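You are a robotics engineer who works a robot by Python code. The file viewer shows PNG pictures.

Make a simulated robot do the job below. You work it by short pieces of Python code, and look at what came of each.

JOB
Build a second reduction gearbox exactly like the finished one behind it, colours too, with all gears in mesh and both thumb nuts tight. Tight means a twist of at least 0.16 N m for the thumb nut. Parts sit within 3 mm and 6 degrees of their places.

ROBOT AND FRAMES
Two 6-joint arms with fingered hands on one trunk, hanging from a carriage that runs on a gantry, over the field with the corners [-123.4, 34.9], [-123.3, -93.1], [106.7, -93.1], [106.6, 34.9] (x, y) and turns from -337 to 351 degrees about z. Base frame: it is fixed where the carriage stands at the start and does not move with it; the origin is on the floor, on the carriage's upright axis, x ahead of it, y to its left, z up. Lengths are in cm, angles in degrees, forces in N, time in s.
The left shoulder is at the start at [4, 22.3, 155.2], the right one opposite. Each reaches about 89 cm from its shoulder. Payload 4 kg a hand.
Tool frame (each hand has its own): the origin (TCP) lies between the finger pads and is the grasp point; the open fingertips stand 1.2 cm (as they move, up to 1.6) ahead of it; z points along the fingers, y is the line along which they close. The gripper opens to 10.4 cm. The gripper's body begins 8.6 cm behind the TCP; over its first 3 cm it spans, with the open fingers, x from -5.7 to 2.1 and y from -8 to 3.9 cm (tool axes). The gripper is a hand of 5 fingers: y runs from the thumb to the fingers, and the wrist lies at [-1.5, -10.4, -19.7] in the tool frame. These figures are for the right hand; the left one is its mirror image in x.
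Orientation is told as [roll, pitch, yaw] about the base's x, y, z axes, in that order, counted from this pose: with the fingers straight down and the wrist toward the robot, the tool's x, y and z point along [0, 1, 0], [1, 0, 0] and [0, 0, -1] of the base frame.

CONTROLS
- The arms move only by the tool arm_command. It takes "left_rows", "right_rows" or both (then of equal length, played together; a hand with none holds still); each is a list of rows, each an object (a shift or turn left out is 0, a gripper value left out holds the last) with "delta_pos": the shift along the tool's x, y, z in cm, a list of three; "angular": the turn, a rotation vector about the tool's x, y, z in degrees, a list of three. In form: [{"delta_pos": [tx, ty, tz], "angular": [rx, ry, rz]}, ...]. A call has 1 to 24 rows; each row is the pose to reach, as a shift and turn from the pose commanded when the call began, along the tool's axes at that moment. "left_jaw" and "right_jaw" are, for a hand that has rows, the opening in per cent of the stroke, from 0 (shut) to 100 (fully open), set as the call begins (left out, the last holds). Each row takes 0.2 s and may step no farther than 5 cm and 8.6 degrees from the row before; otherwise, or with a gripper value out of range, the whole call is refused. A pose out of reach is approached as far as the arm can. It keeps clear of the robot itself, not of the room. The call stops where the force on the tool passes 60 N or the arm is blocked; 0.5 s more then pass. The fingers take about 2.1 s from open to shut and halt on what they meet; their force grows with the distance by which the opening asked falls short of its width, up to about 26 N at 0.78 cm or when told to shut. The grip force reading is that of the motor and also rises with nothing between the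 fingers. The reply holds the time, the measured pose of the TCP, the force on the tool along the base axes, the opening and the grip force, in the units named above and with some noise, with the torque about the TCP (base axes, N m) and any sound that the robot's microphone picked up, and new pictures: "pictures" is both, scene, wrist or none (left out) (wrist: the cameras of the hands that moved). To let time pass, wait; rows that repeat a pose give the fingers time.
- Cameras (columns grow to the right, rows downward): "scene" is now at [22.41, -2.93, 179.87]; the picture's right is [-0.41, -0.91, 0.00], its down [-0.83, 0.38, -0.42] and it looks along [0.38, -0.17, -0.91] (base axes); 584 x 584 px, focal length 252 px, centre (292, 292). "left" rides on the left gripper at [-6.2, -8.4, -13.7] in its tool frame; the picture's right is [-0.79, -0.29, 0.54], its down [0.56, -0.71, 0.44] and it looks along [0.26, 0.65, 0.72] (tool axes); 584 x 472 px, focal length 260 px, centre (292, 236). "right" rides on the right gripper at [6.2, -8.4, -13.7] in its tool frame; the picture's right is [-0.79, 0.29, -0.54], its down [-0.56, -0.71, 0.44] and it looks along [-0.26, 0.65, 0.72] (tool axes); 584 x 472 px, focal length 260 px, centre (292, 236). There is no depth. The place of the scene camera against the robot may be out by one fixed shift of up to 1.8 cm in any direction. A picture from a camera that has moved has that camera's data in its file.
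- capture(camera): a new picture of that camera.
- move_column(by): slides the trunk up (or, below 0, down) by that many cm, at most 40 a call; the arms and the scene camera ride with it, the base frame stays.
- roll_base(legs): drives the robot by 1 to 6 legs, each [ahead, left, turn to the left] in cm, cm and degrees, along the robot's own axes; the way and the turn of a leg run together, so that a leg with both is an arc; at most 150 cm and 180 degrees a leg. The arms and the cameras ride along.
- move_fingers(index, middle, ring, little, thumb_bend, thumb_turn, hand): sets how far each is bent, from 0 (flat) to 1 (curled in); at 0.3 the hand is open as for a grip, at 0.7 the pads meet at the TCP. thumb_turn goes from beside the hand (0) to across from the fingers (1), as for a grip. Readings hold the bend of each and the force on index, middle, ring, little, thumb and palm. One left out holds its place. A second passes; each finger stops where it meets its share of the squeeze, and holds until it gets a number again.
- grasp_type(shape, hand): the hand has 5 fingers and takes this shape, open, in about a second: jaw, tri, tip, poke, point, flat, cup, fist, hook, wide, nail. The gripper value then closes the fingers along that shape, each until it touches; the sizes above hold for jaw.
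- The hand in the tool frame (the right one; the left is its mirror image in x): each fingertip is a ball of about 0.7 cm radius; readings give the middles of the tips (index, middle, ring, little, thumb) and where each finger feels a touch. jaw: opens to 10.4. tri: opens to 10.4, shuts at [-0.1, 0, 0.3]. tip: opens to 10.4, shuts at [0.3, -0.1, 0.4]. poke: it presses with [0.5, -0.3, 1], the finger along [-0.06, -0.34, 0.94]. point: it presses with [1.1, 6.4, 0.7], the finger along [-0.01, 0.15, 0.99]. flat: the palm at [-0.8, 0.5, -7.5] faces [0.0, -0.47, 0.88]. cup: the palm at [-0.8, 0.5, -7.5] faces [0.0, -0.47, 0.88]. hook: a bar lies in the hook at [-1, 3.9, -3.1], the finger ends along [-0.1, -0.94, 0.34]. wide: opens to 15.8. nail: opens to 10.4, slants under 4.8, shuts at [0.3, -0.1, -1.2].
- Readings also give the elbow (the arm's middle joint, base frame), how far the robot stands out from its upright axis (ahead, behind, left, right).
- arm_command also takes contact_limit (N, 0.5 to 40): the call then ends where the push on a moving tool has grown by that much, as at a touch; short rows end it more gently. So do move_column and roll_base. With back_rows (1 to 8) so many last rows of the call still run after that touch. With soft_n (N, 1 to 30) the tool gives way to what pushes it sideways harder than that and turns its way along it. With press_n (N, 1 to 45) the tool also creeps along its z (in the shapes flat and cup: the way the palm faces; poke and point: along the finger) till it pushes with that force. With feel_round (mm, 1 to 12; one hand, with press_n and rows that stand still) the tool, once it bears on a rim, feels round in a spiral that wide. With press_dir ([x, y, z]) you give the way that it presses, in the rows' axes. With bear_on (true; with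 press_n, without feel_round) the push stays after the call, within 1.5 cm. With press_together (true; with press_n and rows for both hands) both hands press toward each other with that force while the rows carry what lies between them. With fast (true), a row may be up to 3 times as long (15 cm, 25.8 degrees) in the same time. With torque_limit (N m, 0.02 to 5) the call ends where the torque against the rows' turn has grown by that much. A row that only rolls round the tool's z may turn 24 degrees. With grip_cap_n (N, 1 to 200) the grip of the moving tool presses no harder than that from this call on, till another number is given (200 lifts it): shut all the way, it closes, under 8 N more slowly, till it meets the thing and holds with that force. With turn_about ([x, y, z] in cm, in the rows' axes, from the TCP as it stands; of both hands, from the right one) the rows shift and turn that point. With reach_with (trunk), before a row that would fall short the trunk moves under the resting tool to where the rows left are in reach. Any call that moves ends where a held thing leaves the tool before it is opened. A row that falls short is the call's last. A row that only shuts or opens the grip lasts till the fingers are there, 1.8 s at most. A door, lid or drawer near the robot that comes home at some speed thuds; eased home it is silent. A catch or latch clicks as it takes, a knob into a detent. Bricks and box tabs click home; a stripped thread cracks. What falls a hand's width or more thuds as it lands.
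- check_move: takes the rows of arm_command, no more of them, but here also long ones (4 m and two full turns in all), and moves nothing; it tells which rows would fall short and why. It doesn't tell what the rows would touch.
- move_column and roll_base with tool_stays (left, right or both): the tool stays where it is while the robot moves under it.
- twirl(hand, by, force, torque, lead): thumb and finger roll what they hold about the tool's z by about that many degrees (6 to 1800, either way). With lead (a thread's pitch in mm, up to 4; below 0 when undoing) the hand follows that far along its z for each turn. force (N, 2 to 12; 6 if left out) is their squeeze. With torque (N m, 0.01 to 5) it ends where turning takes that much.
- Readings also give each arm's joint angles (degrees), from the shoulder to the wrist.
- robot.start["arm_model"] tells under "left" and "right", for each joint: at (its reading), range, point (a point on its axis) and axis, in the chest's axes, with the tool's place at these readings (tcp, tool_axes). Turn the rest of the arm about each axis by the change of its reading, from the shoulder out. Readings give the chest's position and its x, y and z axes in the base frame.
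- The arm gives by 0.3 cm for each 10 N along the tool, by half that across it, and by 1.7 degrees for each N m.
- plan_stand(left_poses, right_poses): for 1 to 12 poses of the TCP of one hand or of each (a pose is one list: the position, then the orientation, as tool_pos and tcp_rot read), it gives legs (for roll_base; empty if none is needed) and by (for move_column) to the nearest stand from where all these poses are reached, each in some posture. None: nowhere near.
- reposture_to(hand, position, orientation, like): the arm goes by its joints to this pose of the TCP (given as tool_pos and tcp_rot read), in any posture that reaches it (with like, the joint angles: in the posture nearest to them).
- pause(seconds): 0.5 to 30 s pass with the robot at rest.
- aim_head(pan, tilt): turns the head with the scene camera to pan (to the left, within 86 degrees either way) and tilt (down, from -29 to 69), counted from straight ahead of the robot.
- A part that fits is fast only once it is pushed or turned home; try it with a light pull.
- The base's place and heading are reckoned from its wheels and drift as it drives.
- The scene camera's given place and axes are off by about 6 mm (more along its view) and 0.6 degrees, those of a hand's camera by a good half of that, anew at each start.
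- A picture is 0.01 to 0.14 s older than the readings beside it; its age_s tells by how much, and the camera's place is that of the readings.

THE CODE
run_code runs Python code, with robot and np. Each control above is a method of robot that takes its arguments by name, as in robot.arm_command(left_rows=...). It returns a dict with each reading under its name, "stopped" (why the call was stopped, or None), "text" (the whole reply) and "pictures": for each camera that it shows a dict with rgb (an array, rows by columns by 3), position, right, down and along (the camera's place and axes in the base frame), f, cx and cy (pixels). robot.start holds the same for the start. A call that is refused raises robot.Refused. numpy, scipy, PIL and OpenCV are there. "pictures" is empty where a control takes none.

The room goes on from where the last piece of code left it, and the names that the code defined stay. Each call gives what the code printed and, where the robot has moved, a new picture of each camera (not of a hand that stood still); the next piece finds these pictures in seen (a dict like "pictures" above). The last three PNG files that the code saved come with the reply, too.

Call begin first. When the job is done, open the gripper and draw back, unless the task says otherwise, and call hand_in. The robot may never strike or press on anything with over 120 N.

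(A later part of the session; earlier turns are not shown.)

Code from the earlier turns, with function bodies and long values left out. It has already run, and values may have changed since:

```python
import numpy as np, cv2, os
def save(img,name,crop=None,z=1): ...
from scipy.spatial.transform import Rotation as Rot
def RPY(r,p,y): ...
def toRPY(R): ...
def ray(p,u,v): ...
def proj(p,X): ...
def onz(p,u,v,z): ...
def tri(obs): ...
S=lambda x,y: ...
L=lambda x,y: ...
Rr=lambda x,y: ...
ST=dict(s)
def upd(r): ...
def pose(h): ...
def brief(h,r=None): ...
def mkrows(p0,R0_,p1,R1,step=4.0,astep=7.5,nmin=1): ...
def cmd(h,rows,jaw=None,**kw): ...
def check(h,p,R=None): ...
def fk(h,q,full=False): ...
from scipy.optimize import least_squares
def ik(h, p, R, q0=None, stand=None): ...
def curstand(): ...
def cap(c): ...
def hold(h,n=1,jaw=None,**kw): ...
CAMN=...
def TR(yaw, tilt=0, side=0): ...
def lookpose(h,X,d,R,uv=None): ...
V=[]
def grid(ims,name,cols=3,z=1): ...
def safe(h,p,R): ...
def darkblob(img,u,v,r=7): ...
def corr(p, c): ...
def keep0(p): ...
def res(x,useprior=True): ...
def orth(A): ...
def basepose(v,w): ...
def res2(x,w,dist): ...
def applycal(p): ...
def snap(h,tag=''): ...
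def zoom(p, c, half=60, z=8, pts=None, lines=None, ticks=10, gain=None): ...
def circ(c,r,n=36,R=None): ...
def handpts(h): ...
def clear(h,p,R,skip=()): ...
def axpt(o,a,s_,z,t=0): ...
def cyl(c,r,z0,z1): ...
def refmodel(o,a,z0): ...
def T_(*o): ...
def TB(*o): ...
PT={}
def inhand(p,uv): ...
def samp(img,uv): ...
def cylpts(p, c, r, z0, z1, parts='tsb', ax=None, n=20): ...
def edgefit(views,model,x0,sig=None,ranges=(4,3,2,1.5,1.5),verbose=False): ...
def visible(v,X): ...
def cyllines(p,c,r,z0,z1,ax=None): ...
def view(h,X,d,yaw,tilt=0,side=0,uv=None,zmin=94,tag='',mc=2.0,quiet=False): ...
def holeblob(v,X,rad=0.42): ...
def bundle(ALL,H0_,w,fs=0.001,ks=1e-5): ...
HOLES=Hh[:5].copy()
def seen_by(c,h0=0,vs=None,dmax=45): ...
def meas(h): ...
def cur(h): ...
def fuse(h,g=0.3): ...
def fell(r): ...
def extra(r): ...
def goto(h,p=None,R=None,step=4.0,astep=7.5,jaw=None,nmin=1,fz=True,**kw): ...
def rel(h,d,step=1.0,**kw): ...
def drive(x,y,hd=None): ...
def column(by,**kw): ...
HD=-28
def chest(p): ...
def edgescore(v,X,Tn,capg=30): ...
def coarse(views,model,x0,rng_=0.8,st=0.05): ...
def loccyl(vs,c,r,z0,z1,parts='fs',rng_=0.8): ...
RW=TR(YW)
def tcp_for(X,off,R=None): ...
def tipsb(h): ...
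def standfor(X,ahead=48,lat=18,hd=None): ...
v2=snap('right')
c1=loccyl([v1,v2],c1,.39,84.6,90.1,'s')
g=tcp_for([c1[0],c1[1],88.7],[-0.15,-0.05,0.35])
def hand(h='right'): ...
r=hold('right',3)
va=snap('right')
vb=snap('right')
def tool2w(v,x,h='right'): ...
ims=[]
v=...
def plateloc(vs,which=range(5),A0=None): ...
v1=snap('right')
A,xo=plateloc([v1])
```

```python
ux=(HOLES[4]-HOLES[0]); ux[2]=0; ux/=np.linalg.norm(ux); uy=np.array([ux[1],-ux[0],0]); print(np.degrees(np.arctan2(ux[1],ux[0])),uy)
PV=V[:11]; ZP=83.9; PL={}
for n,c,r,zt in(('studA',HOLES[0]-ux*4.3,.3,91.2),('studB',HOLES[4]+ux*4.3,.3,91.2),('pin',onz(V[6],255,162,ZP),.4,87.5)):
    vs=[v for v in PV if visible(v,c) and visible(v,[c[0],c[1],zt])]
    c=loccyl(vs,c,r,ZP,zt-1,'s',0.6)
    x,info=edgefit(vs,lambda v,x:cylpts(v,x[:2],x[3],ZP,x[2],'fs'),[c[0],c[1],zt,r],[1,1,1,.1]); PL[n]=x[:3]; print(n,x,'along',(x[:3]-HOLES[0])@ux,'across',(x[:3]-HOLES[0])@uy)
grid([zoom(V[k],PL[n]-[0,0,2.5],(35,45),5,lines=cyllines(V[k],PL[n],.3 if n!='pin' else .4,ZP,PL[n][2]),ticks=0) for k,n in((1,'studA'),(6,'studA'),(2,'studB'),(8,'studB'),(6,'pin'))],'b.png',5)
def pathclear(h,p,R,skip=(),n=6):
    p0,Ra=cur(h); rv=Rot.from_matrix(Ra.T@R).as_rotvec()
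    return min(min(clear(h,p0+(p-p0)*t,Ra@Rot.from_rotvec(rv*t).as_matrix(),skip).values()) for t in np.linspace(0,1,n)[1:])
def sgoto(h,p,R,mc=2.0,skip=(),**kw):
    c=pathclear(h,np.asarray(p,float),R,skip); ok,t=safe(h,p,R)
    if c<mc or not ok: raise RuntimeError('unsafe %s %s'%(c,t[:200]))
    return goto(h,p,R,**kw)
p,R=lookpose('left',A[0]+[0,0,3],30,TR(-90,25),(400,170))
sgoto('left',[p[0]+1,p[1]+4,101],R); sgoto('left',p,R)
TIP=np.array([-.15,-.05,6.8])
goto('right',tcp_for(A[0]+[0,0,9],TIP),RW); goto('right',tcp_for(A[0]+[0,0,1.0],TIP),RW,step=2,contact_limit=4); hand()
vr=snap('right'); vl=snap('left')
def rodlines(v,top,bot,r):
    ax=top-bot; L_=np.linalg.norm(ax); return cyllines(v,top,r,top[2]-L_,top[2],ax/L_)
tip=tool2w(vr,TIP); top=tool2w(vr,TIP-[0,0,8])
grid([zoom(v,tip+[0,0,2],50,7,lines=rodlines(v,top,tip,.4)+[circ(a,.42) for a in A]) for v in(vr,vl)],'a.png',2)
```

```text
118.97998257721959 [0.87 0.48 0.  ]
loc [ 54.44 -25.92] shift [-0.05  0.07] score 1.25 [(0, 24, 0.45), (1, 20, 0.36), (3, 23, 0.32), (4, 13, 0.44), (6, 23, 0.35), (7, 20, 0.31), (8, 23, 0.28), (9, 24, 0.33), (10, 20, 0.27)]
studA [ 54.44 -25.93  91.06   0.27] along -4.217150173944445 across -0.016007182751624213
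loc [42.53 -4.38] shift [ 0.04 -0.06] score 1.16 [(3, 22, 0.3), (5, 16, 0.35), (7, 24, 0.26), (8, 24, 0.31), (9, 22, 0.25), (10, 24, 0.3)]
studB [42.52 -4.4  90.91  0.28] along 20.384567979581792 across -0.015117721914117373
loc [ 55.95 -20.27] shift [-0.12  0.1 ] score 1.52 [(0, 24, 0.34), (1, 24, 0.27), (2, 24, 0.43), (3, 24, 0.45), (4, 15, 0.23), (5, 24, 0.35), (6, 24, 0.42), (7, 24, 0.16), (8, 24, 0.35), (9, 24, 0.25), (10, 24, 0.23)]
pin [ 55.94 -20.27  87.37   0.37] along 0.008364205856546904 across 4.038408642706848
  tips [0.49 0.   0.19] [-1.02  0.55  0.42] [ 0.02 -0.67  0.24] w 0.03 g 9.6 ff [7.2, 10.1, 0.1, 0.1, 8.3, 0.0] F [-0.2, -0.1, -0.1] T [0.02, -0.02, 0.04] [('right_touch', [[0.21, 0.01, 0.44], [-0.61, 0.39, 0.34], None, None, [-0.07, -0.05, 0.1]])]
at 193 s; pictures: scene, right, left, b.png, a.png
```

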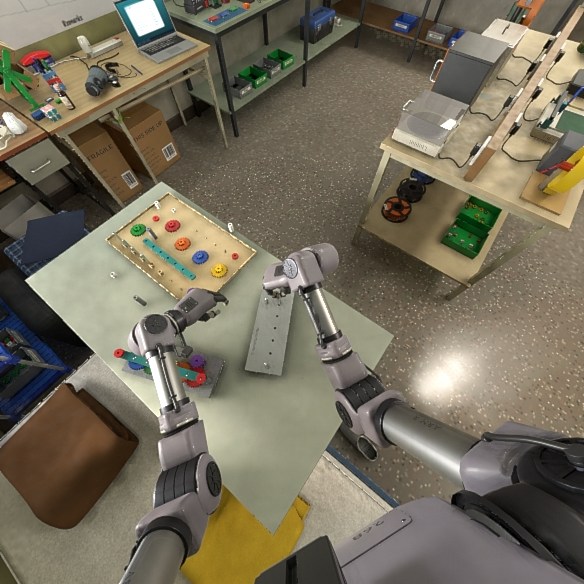

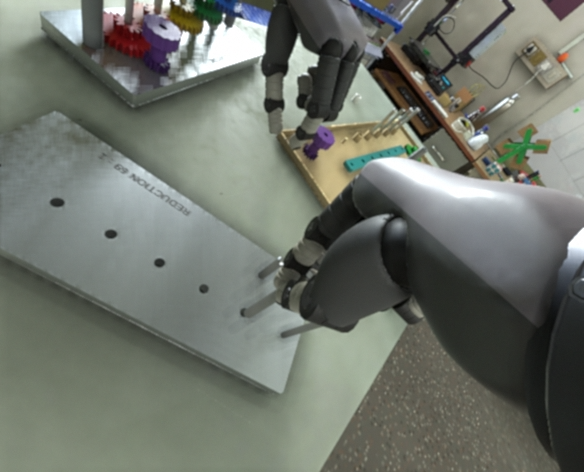

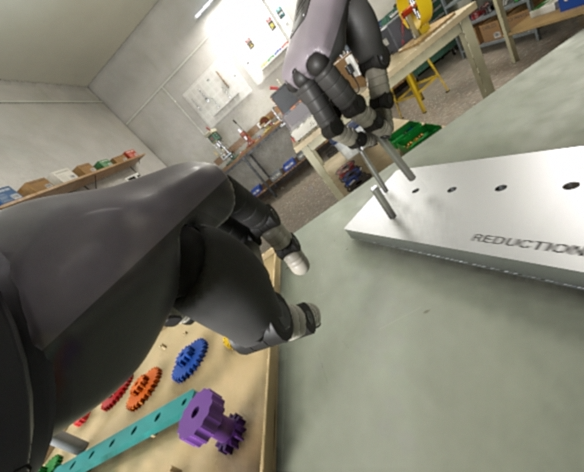

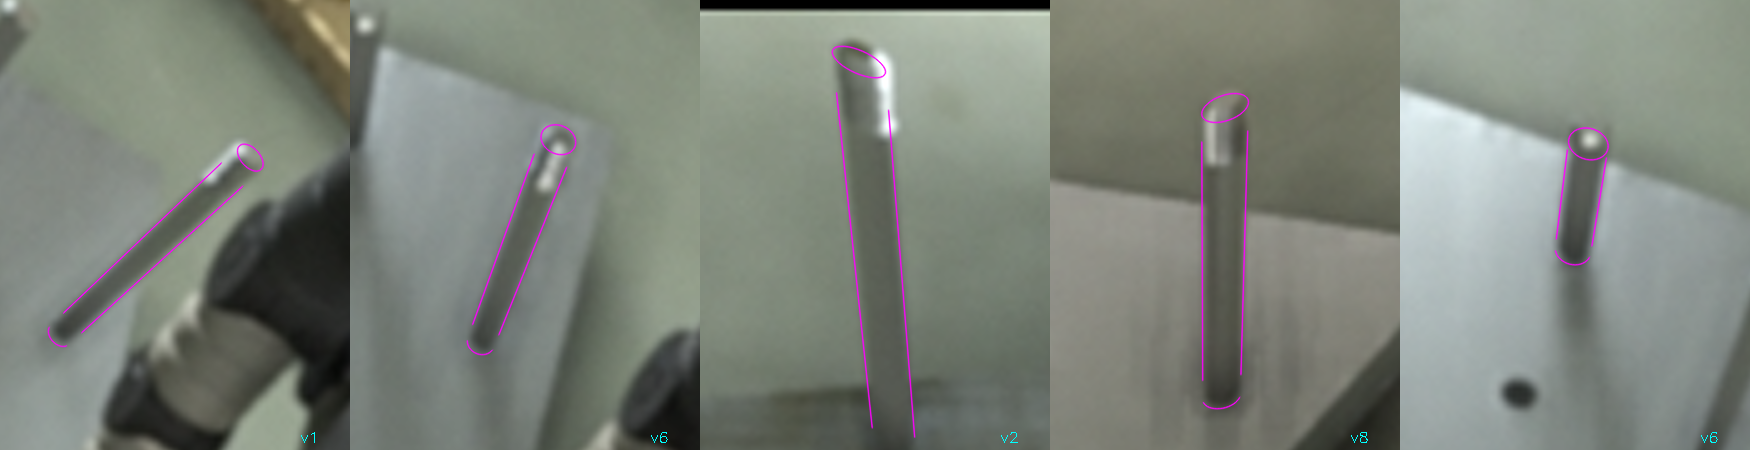

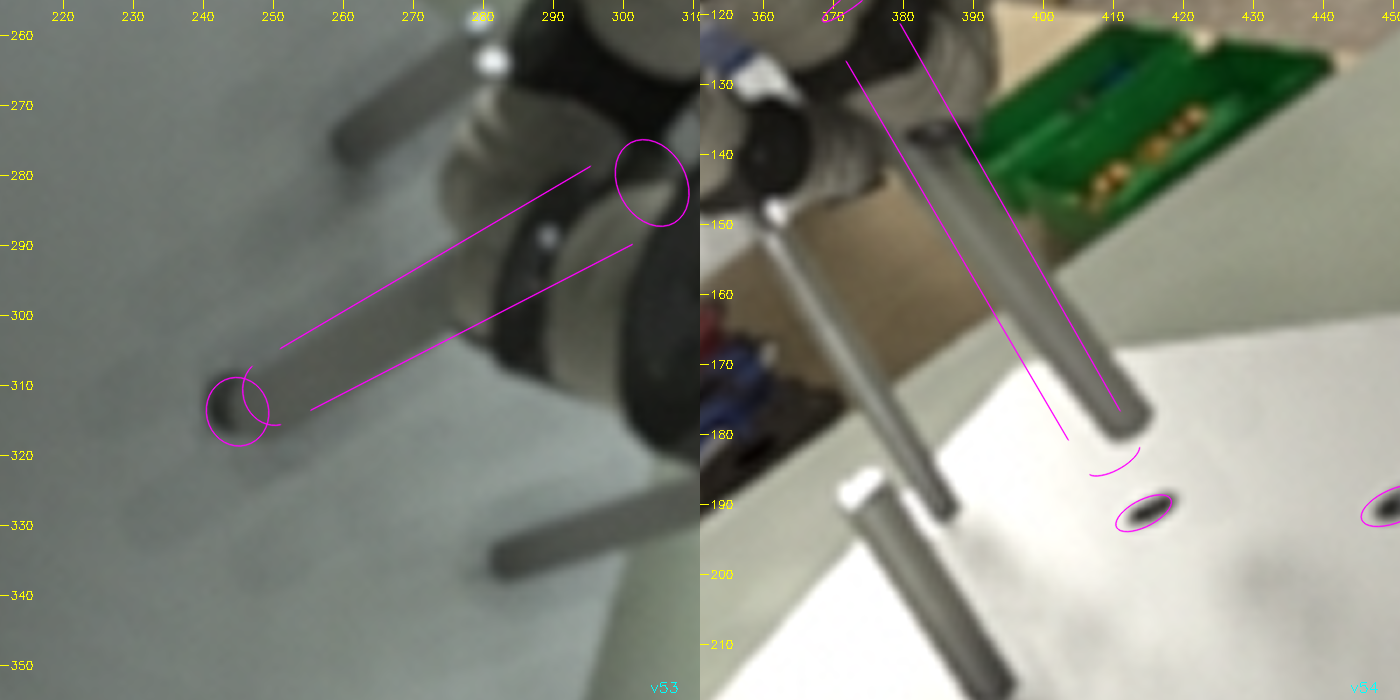

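```python
def setpose(v,d):
    q=dict(v); q['position']=v['position']+d[:3]; B=np.array([v['right'],v['down'],v['along']]).T@Rot.from_rotvec(np.radians(d[3:])).as_matrix(); q['right'],q['down'],q['along']=B.T; return q
def align(v,pts,cyls=(),sp=0.12,sa=0.15,quiet=False):
    # small camera-pose correction from open holes (pts) and known upright cylinders (c,r,z0,z1)
    obs=[]
    for X in pts:
        if all(visible(v,a) for a in circ(X,0.7,6)):
            b=holeblob(v,X,0.6)
            if b and np.linalg.norm(np.array(b[:2])-proj(v,X))<5: obs.append((X,np.array(b[:2])))
    d=np.zeros(6); sg=np.array([sp]*3+[sa]*3)
    if 'F' not in v: v['F']=cv2.GaussianBlur(v['rgb'].astype(np.float32),(0,0),0.5)
    E=[]
    for rg in ((None,2.5,1.5,1.2) if cyls else (None,)):
        q=setpose(v,d); E=[]
        if rg:
            for c,r,z0,z1 in cyls:
                X,Tn=cylpts(q,c,r,z0,z1,'s',n=20); uv=proj(q,X); t=proj(q,X+Tn*.01)-uv; t/=np.linalg.norm(t,axis=1)[:,None]; nn=np.c_[-t[:,1],t[:,0]]
                ss=np.arange(-rg,rg+.01,.125); Q=uv[:,None]+nn[:,None]*ss[None,:,None]
                g=np.linalg.norm(samp(v['F'],Q+nn[:,None]*.6)-samp(v['F'],Q-nn[:,None]*.6),axis=2); k=g.argmax(1)
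                ok=(k>0)&(k<len(ss)-1)&(g.max(1)>8)&~inhand(v,uv)&(uv[:,0]>4)&(uv[:,0]<580)&(uv[:,1]>4)&(uv[:,1]<468)
                E.append((X[ok],(uv+nn*ss[k][:,None])[ok],nn[ok]))
        def f(d):
            q=setpose(v,d); return np.concatenate([(proj(q,X)-uv)/.2 for X,uv in obs]+[((proj(q,X)-e)*nn).sum(1)/1.0 for X,e,nn in E if len(X)]+[d/sg])
        d=least_squares(f,d,loss='soft_l1').x
    q=setpose(v,d)
    if not quiet: print('  align',v['cam'],d,'holes',[round(float(np.linalg.norm(proj(q,X)-uv)),1) for X,uv in obs],'edges',[len(e[0]) for e in E])
    if 'pt' in q:
        dR=np.array([q['right'],q['down'],q['along']]).T@np.array([v['right'],v['down'],v['along']]); q['Rt']=dR@v['Rt']; q['pt']=q['position']+dR@(v['pt']-v['position'])
    return q
def rodmodel(r,L_,parts='sb'):
    def m(v,x):
        ax=np.array([x[3],x[4],1.]); ax/=np.linalg.norm(ax); top=np.array(x[:3])+ax*L_
        return cylpts(v,top,r,top[2]-L_,top[2],parts,ax,n=28)
    return m
def fitrod(vs,grip,tip0,r=.39,Lv=5.0,rng_=.7,parts='sb'):
    # grip: a point on the axis (between the pads); coarse search on the tip, then edge fit
    m=rodmodel(r,Lv,parts); best=[]
    a=np.arange(-rng_,rng_+.01,.1); G=np.stack(np.meshgrid(a,a,a[np.abs(a)<=.61],indexing='ij'),-1).reshape(-1,3)
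    sc=0
    for v in vs:
        ax=(grip-tip0)/(grip-tip0)[2]; X,Tn=m(v,np.r_[tip0,ax[:2]]); ok=~inhand(v,proj(v,X)); X=X[ok];Tn=Tn[ok]
        w=1-(X[:,2]-tip0[2])/(grip[2]-tip0[2]); wt=np.where(np.abs(Tn[:,2])<.5,2.,1.)
        sc=sc+(edgescore(v,X[None]+G[:,None]*w[None,:,None],Tn[None])*wt).sum(1)/wt.sum()
    t=tip0+G[sc.argmax()]; ax=(grip-t)/(grip-t)[2]
    x,info=edgefit(vs,m,np.r_[t,ax[:2]],[.3,.3,.3,.03,.03],ranges=(2,1.5,1.2,1.2))
    ax=np.array([x[3],x[4],1.]); ax/=np.linalg.norm(ax); print('  rod tip',x[:3],'tilt',np.degrees(x[3:5]),info); return x[:3],ax
ar=align(vr,A[1:]); al=align(vl,A)
tip,ax=fitrod([ar,al],tool2w(ar,[-.2,.1,.35]),tool2w(ar,TIP))
print('in tool',(tip-ar['pt'])@ar['Rt'],ax@ar['Rt'],'vs hole',tip-A[0])
grid([zoom(v,tip+[0,0,2],50,7,lines=rodlines(v,tip+ax*8,tip,.4)+[circ(a,.42) for a in A]) for v in(ar,al)],'a.png',2)
```

```text
align right [ 0.02 -0.09 -0.03 -0.02  0.03 -0.05] holes [0.0, 0.1, 0.1, 0.0] edges []
  align left [ 0.09 -0.    0.01 -0.   -0.08  0.01] holes [0.1, 0.1, 0.1] edges []
  rod tip [ 52.08 -22.52  85.26] tilt [7.21 1.19] [(53, 27, 0.19), (54, 36, 0.24)]
in tool [-0.03 -0.42  6.52] [-0.04  0.12 -0.99] vs hole [-0.37 -0.18  1.35]
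at 193 s; pictures: a.png
```

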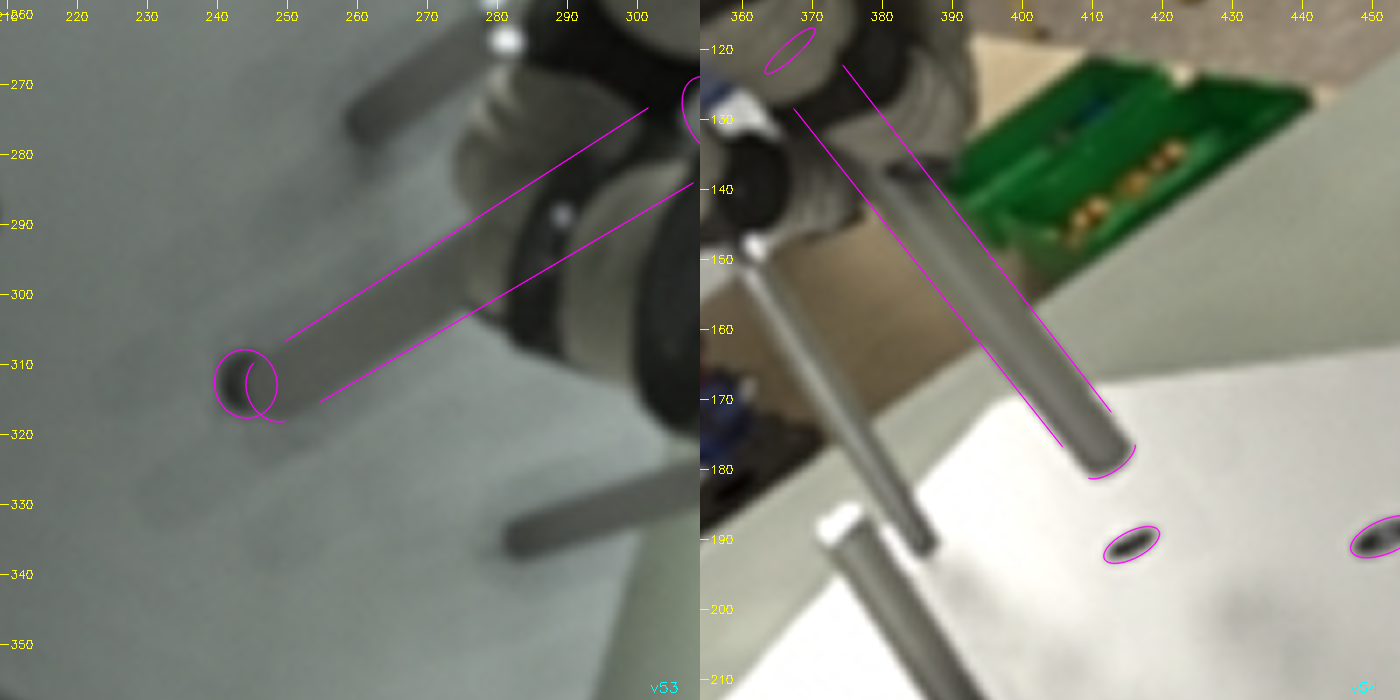

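```python
def rot_to_z(ax):
    w=np.cross(ax,[0,0,1.]); n=np.linalg.norm(w)
    return np.eye(3) if n<1e-9 else Rot.from_rotvec(w/n*np.arcsin(n)).as_matrix()
def correct(h,tip,ax,target,g=1.0,**kw):
    dR=Rot.from_rotvec(Rot.from_matrix(rot_to_z(ax)).as_rotvec()*g).as_matrix(); p,R=cur(h)
    return goto(h,target+dR@(p-tip),dR@R,step=1.0,astep=3,fz=False,**kw)
HELD={}
def measrod(open_,cyls=(),rng_=.4,**kw):
    global ar,al
    upd(robot.pause(seconds=0.5))
    ar=align(snap('right'),[A[i] for i in open_ if i!=KI],cyls); al=align(snap('left'),[A[i] for i in open_],cyls)
    tip,ax=fitrod([ar,al],tool2w(ar,HELD['grip']),tool2w(ar,HELD['tip']),rng_=rng_,**kw)
    HELD['tip']=(tip-ar['pt'])@ar['Rt']; a=ax@ar['Rt']; HELD['grip']=HELD['tip']+a*(HELD['tip'][2]-.35)/-a[2]
    print('  in tool',HELD['tip'],HELD['grip'],'vs hole',tip-A[KI])
    grid([zoom(v,tip+[0,0,2],45,6,lines=rodlines(v,tip+ax*7.8,tip,.4)+[circ(a,.42) for a in A]) for v in(ar,al)],'a.png',2)
    return tip,ax
KI=0; HELD['tip']=(tip-ar['pt'])@ar['Rt']; HELD['grip']=np.array([-.25,.25,.35])
correct('right',tip,ax,A[0]+[0,0,0.9],0.9); hand()
tip,ax=measrod(range(5))
```

```text
tips [0.49 0.   0.19] [-1.02  0.55  0.42] [ 0.02 -0.67  0.24] w 0.03 g 9.6 ff [7.3, 10.1, 0.0, 0.0, 8.4, 0.1] F [-0.4, 0.0, -1.0] T [-0.02, 0.03, -0.01] [('right_touch', [[0.2, 0.05, 0.38], [-0.61, 0.43, 0.28], None, None, [-0.11, -0.07, 0.21]])]
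  align right [-0.08 -0.05  0.06 -0.03 -0.02  0.03] holes [0.1, 0.0, 0.1, 0.1] edges []
  align left [ 0.09 -0.    0.02 -0.01 -0.08  0.  ] holes [0.1, 0.1, 0.0] edges []
  rod tip [ 52.52 -22.28  84.76] tilt [0.48 0.26] [(55, 25, 0.22), (56, 39, 0.3)]
  in tool [-0.04 -0.44  6.51] [-0.25  0.3   0.35] vs hole [0.07 0.06 0.84]
at 195 s; pictures: scene, right, a.png
```

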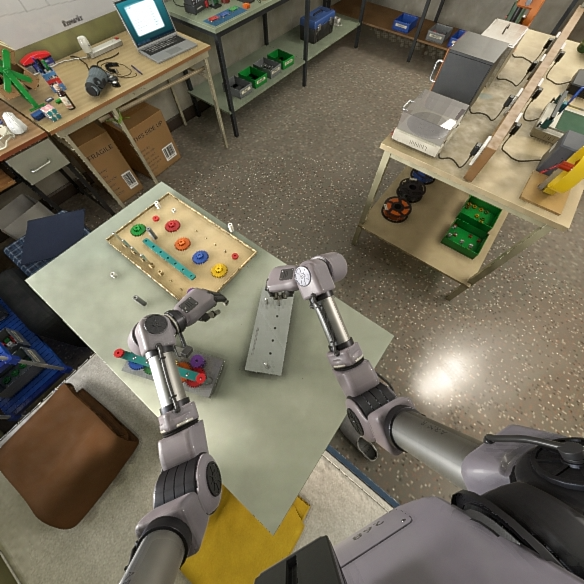

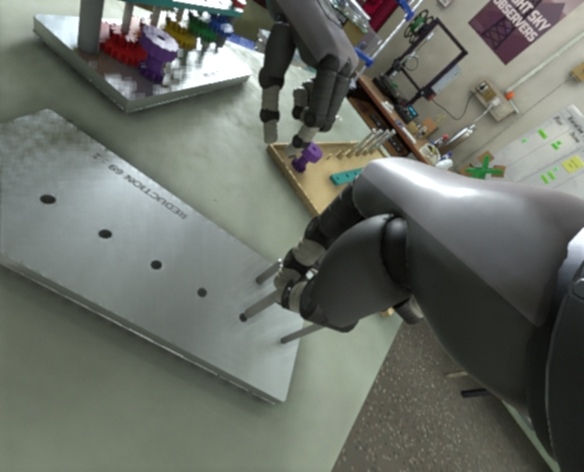

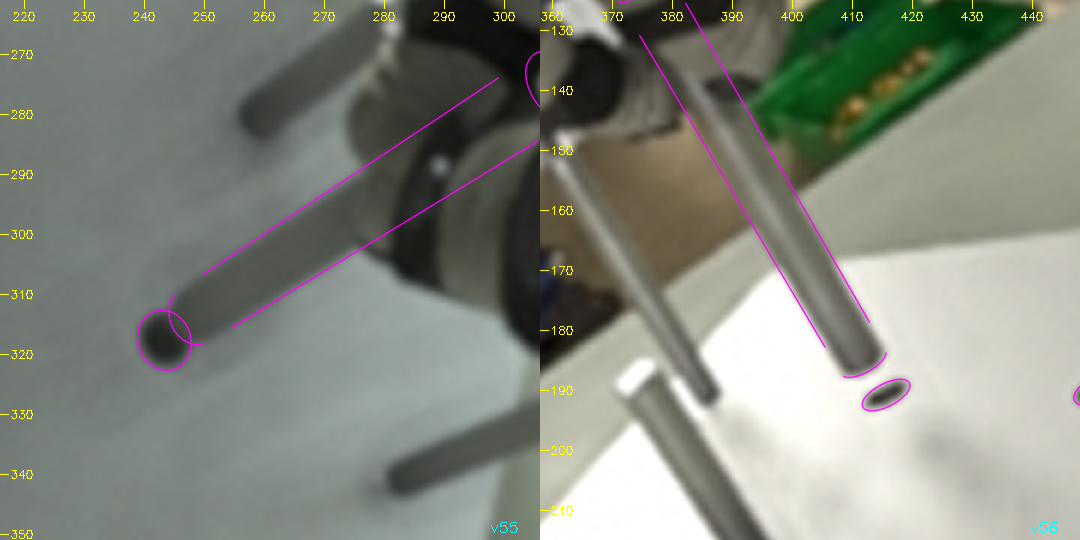

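```python
correct('right',tip,ax,A[0]+[0,0,0.4],0.5)
tip,ax=measrod(range(5),rng_=.2)
d=A[0]-tip; rel('right',[d[0],d[1],0]); z0=cur('right')[0][2]; h0=tip[2]-ZP
r=rel('right',[0,0,-h0-2.0],step=0.2,contact_limit=5); hand(); brief('right')
print('depth',z0-cur('right')[0][2]-h0)
vr=snap('right'); vl=snap('left'); grid([zoom(v,A[0]+[0,0,2.5],45,6,lines=cyllines(v,A[0],.4,ZP,ZP+6.5)) for v in(vr,vl)],'b.png',2)
```

```text
align right [ 0.02 -0.03 -0.05 -0.03  0.03 -0.01] holes [0.0, 0.0, 0.0, 0.0] edges []
  align left [ 0.08 -0.03 -0.    0.   -0.06  0.02] holes [0.1, 0.1] edges []
  rod tip [ 52.45 -22.36  83.94] tilt [-0.17 -1.08] [(57, 29, 0.21), (58, 40, 0.32)]
  in tool [ 0.01 -0.44  6.91] [-0.32  0.22  0.35] vs hole [-0.01 -0.01  0.02]
   ["stopped in row 11 (right hand): the force on the tool changed by as much as was asked; the commanded pose now lies on the row's line, as far along as the tool got"]
STOPPED stopped in row 11 (right hand): the force on the tool changed by as much as was asked; the commanded pose now lies on the row's line, as far along as the tool got
  tips [0.49 0.   0.19] [-1.02  0.55  0.42] [ 0.09 -0.6   0.14] w 0.03 g 13.8 ff [12.2, 12.8, 0.1, 0.0, 11.1, 0.1] F [-0.8, -0.2, 1.4] T [0.0, -0.01, 0.02] [('right_touch', [[0.19, 0.13, 0.54], [-0.65, 0.41, 0.4], None, None, [0.07, -0.08, 0.26]])]
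right t 199.2 pos [52.0, -22.17, 89.24] rot [-2.4, -6.4, 29.4] F [-0.8, -0.2, 1.4] T [0.0, -0.01, 0.02] w 0.03 g 13.8 ff [12.2, 12.8, 0.1, 0.0, 11.1, 0.1] stop stopped in row 11 (right hand): the force on the tool changed by as much as was asked; the commanded pose now lies on the row's line, as far along as the tool got
depth 1.6747535833611096
at 199 s; pictures: scene, right, a.png, b.png
```

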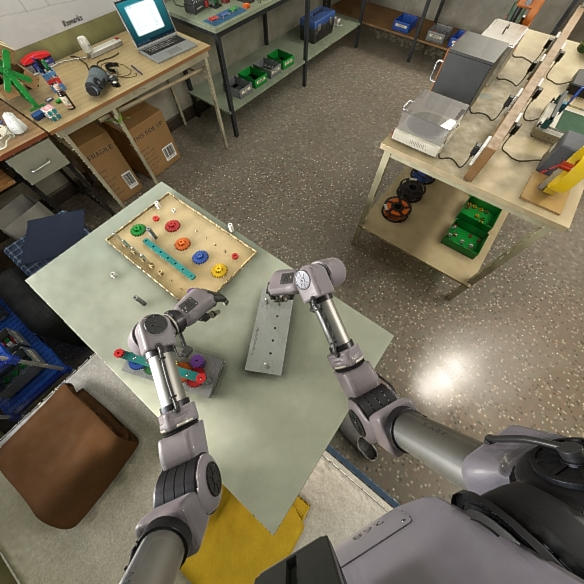

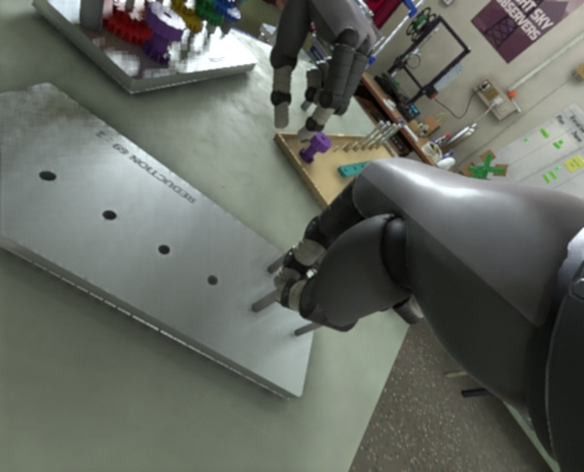

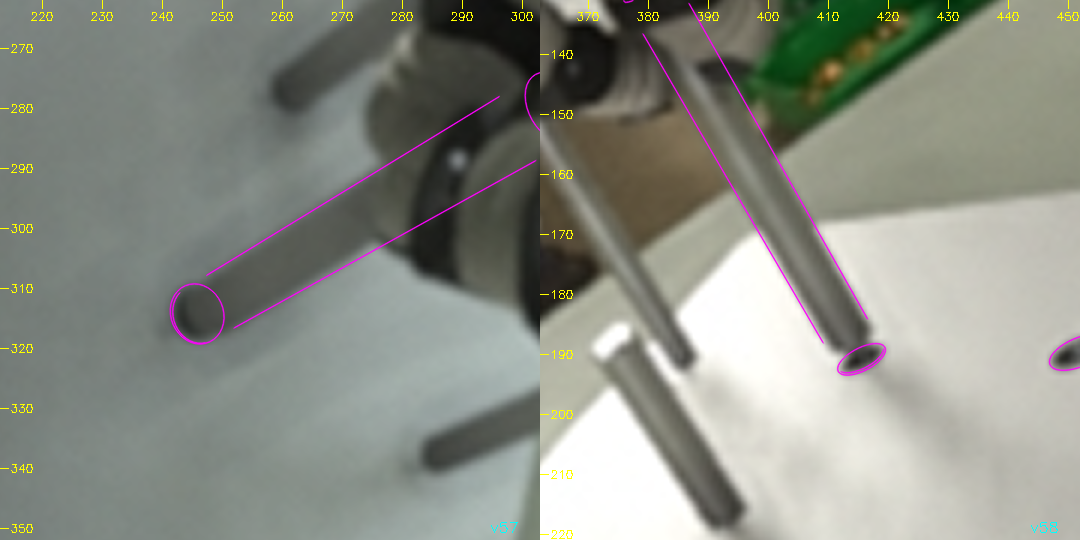

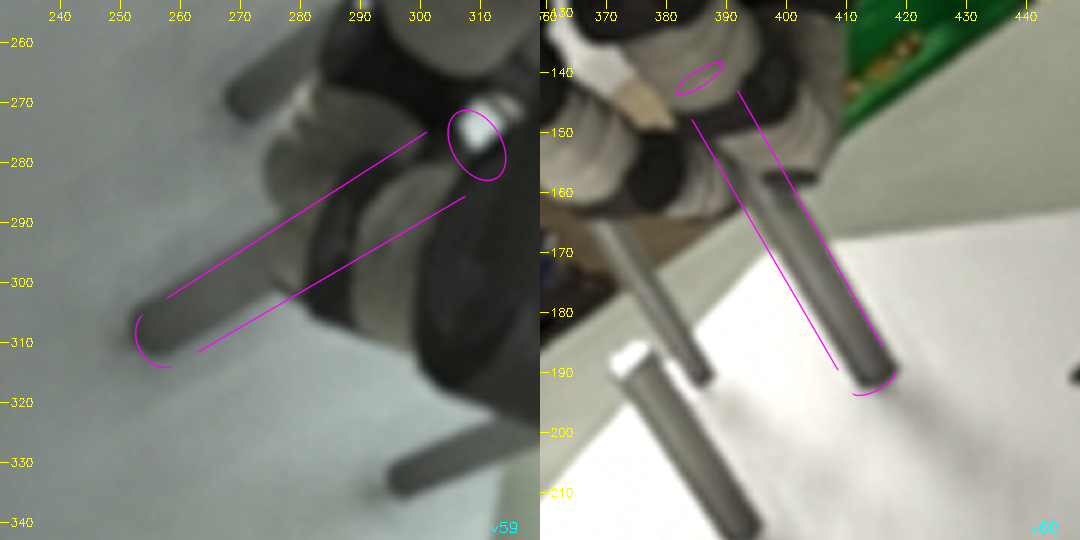

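```python
hold('right',1,jaw=22); hand()
rel('right',[0,0,5],step=1.5,contact_limit=4)
goto('right',A[0]+[-3,-4,14],RW)
def chkshaft(i,open_,cyls=()):
    global ar,al
    ar=align(snap('right'),[A[j] for j in open_],cyls); al=align(snap('left'),[A[j] for j in open_],cyls)
    def m(v,x):
        ax=np.array([x[0]-A[i][0],x[1]-A[i][1],x[2]-ZP]); L_=np.linalg.norm(ax); return cylpts(v,x[:2],.39,x[2]-L_,x[2],'sf',ax/L_,n=28)
    x,info=edgefit([ar,al],m,[A[i][0],A[i][1],90.4],[.2,.2,.5],ranges=(3,2,1.5,1.2)); print('top',x,x[:2]-A[i][:2],info)
    grid([zoom(v,A[i]+[0,0,3.5],40,6,lines=cyllines(v,A[i],.4,ZP,90.5)) for v in(ar,al)],'a.png',2); return x
x=chkshaft(0,range(1,5))
print('ref shaft top',tri([(V[8],381,341),(V[9],371,377)]))
```

```text
tips [0.71 1.94 0.35] [-1.01  1.93  0.39] [ 0.01 -2.01  0.35] w 2.32 g 0.1 ff [0.1, 0.0, 0.0, 0.1, 0.0, 0.0] F [-0.3, 0.9, 0.3] T [0.04, 0.01, 0.02] [('right_touch', [[0.19, 0.13, 0.54], [-0.65, 0.41, 0.4], None, None, [0.07, -0.08, 0.26]])]
  align right [-0.04 -0.11  0.02 -0.03 -0.01 -0.09] holes [0.1, 0.1, 0.1, 0.1] edges []
  align left [ 0.08 -0.07  0.02  0.01 -0.06  0.  ] holes [0.1, 0.0] edges []
top [ 52.42 -22.28  90.47] [-0.03  0.06] [(61, 32, 0.27), (62, 40, 0.35)]
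ref shaft top (array([57.67, 10.64, 90.26]), [[0.2, -0.0], [-0.2, -0.0]])
at 204 s; pictures: scene, right, a.png
```

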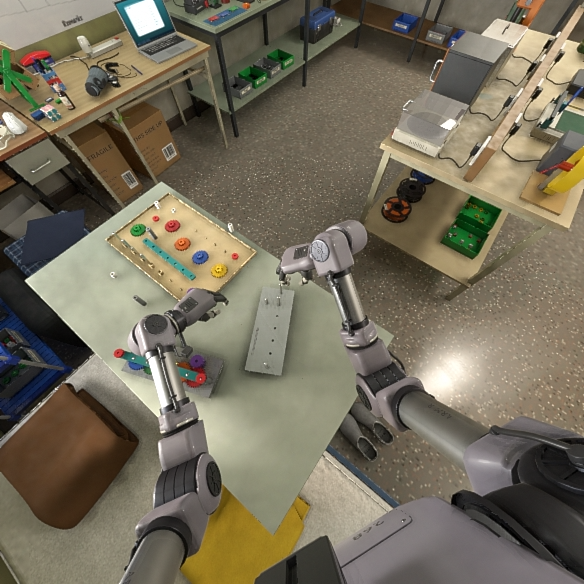

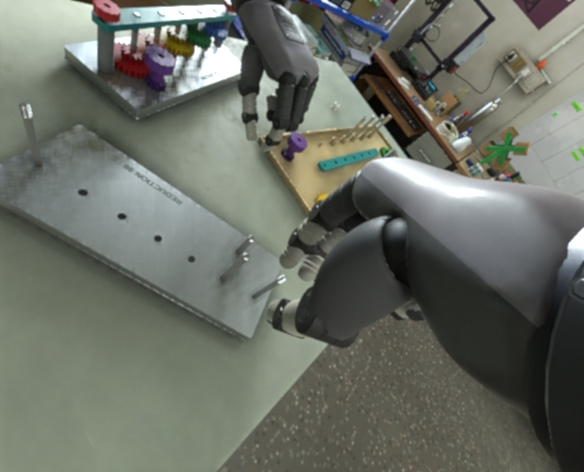

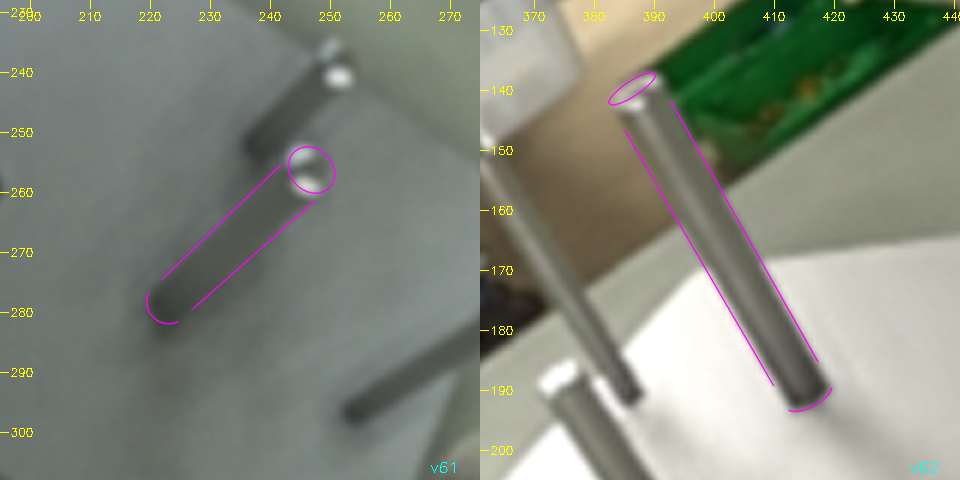

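```python
def pl(s_,t,z=ZP,A_=None):
    A_=A if A_ is None else A_; u=A_[4]-A_[0]; u[2]=0; u/=np.linalg.norm(u); w=np.array([u[1],-u[0],0]); X=A_[0]+u*s_+w*t; X[2]=z; return X
def rectpts(x,A_,n=12,z=ZP):
    cs=[pl(x[0],x[2],z,A_),pl(x[1],x[2],z,A_),pl(x[1],x[3],z,A_),pl(x[0],x[3],z,A_)]; X=[];Tn=[]
    for a,b in zip(cs,cs[1:]+cs[:1]):
        for t in np.linspace(.08,.92,n): X.append(a+(b-a)*t); Tn.append((b-a)/np.linalg.norm(b-a))
    return np.array(X),np.array(Tn)
cs=[onz(V[4],*uv,ZP) for uv in((200,346),(280,275),(103,54))]; print([((c_-HOLES[0])@ux,(c_-HOLES[0])@uy) for c_ in cs])
RECT,info=edgefit(PV,lambda v,x:rectpts(x,HOLES),[-6,22.2,-4.5,7],ranges=(6,4,3,2,1.5)); print(RECT,info)
grid([zoom(V[k],HOLES[2],(150,120),2,lines=[np.vstack([rectpts(RECT,HOLES)[0]])],ticks=0) for k in(4,3,9)],'b.png',3)
def lefthome():
    p,R=cur('left')
    if p[2]<100: goto('left',[p[0]+.5,p[1]+3,102],R)
    goto('left',chest([49,21,105]),TR(curstand()[2]-42,12))
def righthome(z=103):
    p,R=cur('right')
    if p[2]<z-3: goto('right',[p[0],p[1],z-3],R)
    goto('right',chest([49,-21,z]),RW)
def pickshaft(n):
    global c1
    c=PT[n]; lefthome(); righthome(); drive(*standfor(c,53,17))
    v1=view('right',c-[0,0,2],23,65,10,0,(200,190),zmin=94.5)
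    g=tcp_for([c[0],c[1],88.7],[-0.15,-0.05,0.35]); goto('right',g+[0,0,5.5],RW,jaw=22); upd(robot.pause(seconds=.5)); v2=snap('right')
    c1=loccyl([v for v in(v1,v2) if v],c,.39,84.6,90.0,'s',0.6)
    g=tcp_for([c1[0],c1[1],88.7],[-0.15,0,0.35]); goto('right',g+[0,0,3.5],RW)
    r=goto('right',g,RW,step=1.5,contact_limit=4,fz=False); v3=snap('right')
    if r['stopped']: raise RuntimeError('touch')
    hold('right',1,jaw=0,grip_cap_n=14); hold('right',2); hand()
    rel('right',[0,0,2.4],step=0.6,contact_limit=8); rel('right',[0,0,8],step=2); hand(); v4=snap('right')
    grid([zoom(v,[c1[0],c1[1],87],45,4,lines=cyllines(v,c1,.4,84,90.3),ticks=0) for v in(v1,v2,v3) if v]+[zoom(v4,(270,300),45,4,ticks=0)],'a.png',4)
for k in [k for k in ST if 'touch' in k]: del ST[k]
_upd=upd
def upd(r):
    for k in [k for k in ST if 'touch' in k]: del ST[k]
    return _upd(r)
pickshaft('sh2')
```

```text
[(np.float64(-5.6854913084093655), np.float64(-4.195936439654106)), (np.float64(-6.369395616879751), np.float64(6.1295521903074714)), (np.float64(21.402745107651093), np.float64(7.14452227458006))]
[-5.94 22.12 -4.32  6.74] [(0, 29, 0.29), (1, 27, 0.3), (2, 34, 0.21), (3, 44, 0.34), (4, 36, 0.24), (5, 32, 0.28), (6, 37, 0.24), (7, 45, 0.29), (8, 45, 0.16), (9, 48, 0.2), (10, 45, 0.25)]
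drive None [ 60.18  32.9  -28.07 138.13] []
loc [98.78 -6.41] shift [0.05 0.05] score 1.13 [(63, 24, 0.3), (64, 19, 0.25)]
  tips [0.43 0.06 0.29] [-1.    0.61  0.38] [ 0.05 -0.73  0.18] w 0.0 g 14.2 ff [0.1, 10.3, 0.0, 0.1, 12.9, 0.0] F [-0.3, 0.1, 0.6] T [-0.02, -0.1, 0.02] [('right_touch', [None, [-0.57, 0.35, 0.45], None, None, [0.01, -0.19, 0.19]])]
  tips [0.43 0.06 0.29] [-1.    0.61  0.38] [ 0.05 -0.73  0.18] w 0.0 g 13.9 ff [0.0, 10.3, 0.0, 0.0, 13.6, 0.0] F [-0.8, -0.4, -0.2] T [0.02, -0.03, 0.03] [('right_touch', [None, [-0.59, 0.42, 0.46], None, None, [0.03, -0.21, 0.16]])]
at 223 s; pictures: scene, right, left, b.png, a.png
```

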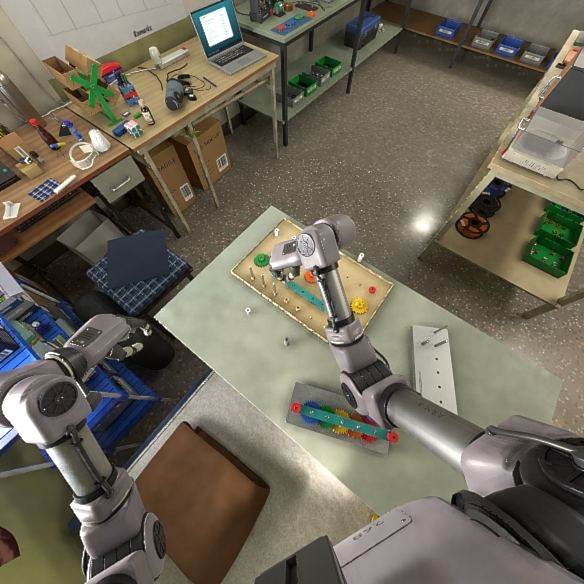

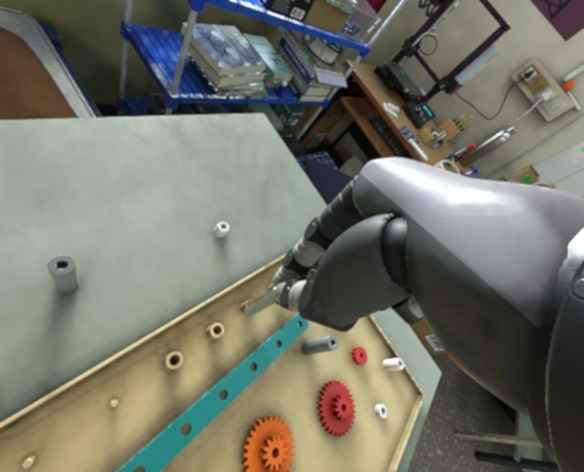

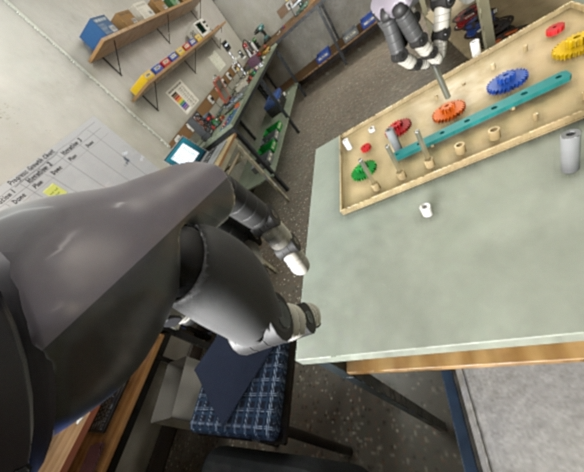

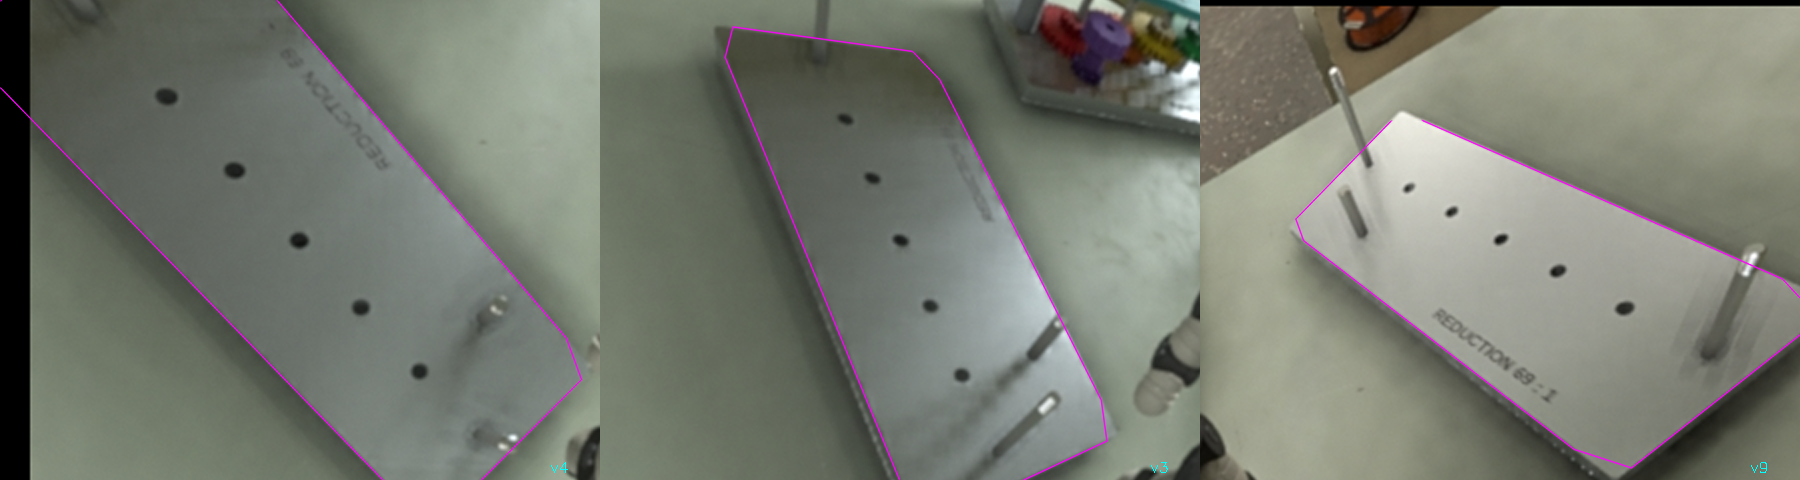

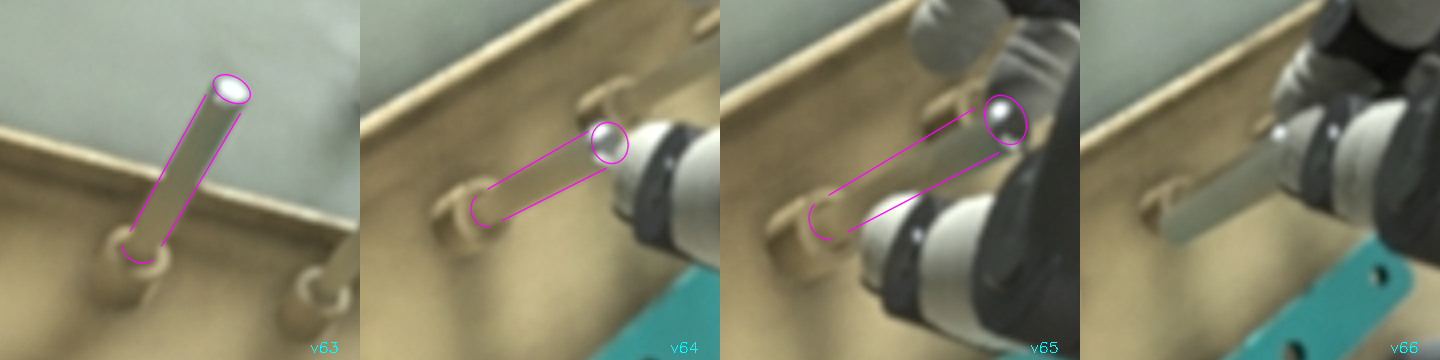

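```python
def findobs(X,zt=87):
    X=np.array([X[0],X[1],zt]); best=[]
    rc=cur('right')
    for d in(26,29,32,35,38):
        for yaw in(-110,-95,-80,-65):
            for tilt,side,uv in((25,0,(400,170)),(35,0,(400,200)),(15,0,(400,130)),(25,-15,(430,170)),(15,0,(430,220))):
                p,R=lookpose('left',X,d,TR(yaw,tilt,side),uv); cam=p+R@CAMN['left'][0]
                if np.linalg.norm((p-X)[:2])<15 or p[2]<87: continue
                q,e,el=ik('left',p,R,[10,0,0,90,40,-70,-55])
                if e>.01 or q[1]<-9.5 or q[3]<25 or abs(q[5])>108: continue
                c=min(clear('left',p,R).values())
                if c<3: continue
                w=X-cam; az=np.degrees(np.arctan2(w[1],w[0])); elv=np.degrees(np.arctan2(-w[2],np.hypot(*w[:2])))
                best.append((d+0.12*abs(az+102)+0.12*abs(elv-15),p,R,az,elv,d))
        if len(best)>=4 and d>=32: break
    best.sort(key=lambda b:b[0]); return best
OBSC={}
def leftobs(X,key=None):
    st=np.array(curstand())
    if key in OBSC and np.linalg.norm(OBSC[key][0]-st)<1: cand=[OBSC[key][1]]
    else: cand=findobs(X)
    for b in cand:
        p,R=b[1],b[2]; up=np.array([p[0]+.5,p[1]+3,102])
        if safe('left',up,R)[0] and safe('left',p,R)[0]:
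            print('  obs az %.0f el %.0f d %.0f'%b[3:],p); sgoto('left',up,R); sgoto('left',p,R); OBSC[key]=(st,b); return
    raise RuntimeError('no observer pose')
def plateloc(vs,open_,shafts=(),rng_=.7):
    # plate pose (dx,dy,dth about hole 3) from open holes, outline, studs, pin and shafts
    global A,PX
    def tf(x,X):
        c=HOLES[2]; return (np.asarray(X)-c)@Rot.from_euler('z',x[2],degrees=True).as_matrix().T+c+[x[0],x[1],0]
    def m(v,x):
        A_=tf(x,HOLES); L_=[rectpts(RECT,A_,14)]
        for i in open_: L_.append(cylpts(v,A_[i],.41,ZP,ZP,'t',n=16))
        for i in shafts: L_.append(cylpts(v,A_[i],.39,88.5 if shafts_hi else 84.5,90.2,'s',n=12))
        for n in('studA','studB'): L_.append(cylpts(v,tf(x,PL[n]),.29,89.8 if posts_on else 84.5,90.8,'s',n=12))
        return np.vstack([l[0] for l in L_]),np.vstack([l[1] for l in L_])
    x,sc=coarse(vs,m,PX,rng_,.1); x,info=edgefit(vs,m,x,[1,1,.5],ranges=(2,1.5,1.2)); PX=x; A=tf(x,HOLES); print('  plate',x,round(sc,2),info)
    for n in PL: PC[n]=tf(x,PL[n])
PX=np.array([0.05,-.11,0]); PC={}; shafts_hi=False; posts_on=False
def atplate(X,open_,shafts,key=None,z=103):
    righthome(z); lefthome(); drive(*standfor(X,54,13.5))
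    goto('right',[X[0]-3,X[1]-4.5,z-2],RW); upd(robot.pause(seconds=.5)); v=snap('right'); plateloc([v],open_,shafts)
    leftobs(X,key)
def fixcyls(shafts): return [(A[i],.39,84.5,90.2) for i in shafts]+[(PC['studB'],.29,84.5,90.),(PC['studA'],.29,84.5,90.)]
KI=1; atplate(A[1],range(1,5),[0],'A1'); hand()
HELD={'tip':np.array([-.1,-.3,6.5]),'grip':np.array([-.25,.15,.35])}
goto('right',tcp_for(A[KI]+[0,0,9],HELD['tip']),RW); goto('right',tcp_for(A[KI]+[0,0,1.6],HELD['tip']),RW,step=2,contact_limit=4)
tip,ax=measrod(range(1,5),fixcyls([0]),rng_=.8)
```

```text
drive None [  9.29  18.55 -27.98 138.02] []
  plate [-0.04  0.03  0.06] 1.05 [(67, 117, 0.47)]
  obs az -107 el 24 d 29 [63.19 -7.36 89.97]
  tips [ 0.57 -0.08  0.32] [-1.03  0.57  0.23] [ 0.05 -0.73  0.18] w 0.0 g 14.1 ff [0.1, 11.0, 0.0, 0.1, 12.6, 0.0] F [0.4, -0.3, -1.6] T [-0.02, -0.01, 0.01] [('right_touch', [None, [-0.69, 0.32, 0.45], None, None, [-0.06, -0.15, 0.35]])]
  align right [-0.13  0.06 -0.02  0.08 -0.08 -0.09] holes [0.1, 0.1, 0.1] edges [1, 18, 20]
  align left [-0.04  0.09 -0.05 -0.07  0.05 -0.03] holes [0.0, 0.1, 0.1] edges [19, 0, 14]
  rod tip [ 50.41 -18.65  85.4 ] tilt [4.46 0.92] [(68, 24, 0.27), (69, 41, 0.3)]
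  in tool [-0.09 -0.26  6.58] [-0.27  0.25  0.35] vs hole [-0.    0.01  1.49]
at 237 s; pictures: scene, right, left, a.png
```

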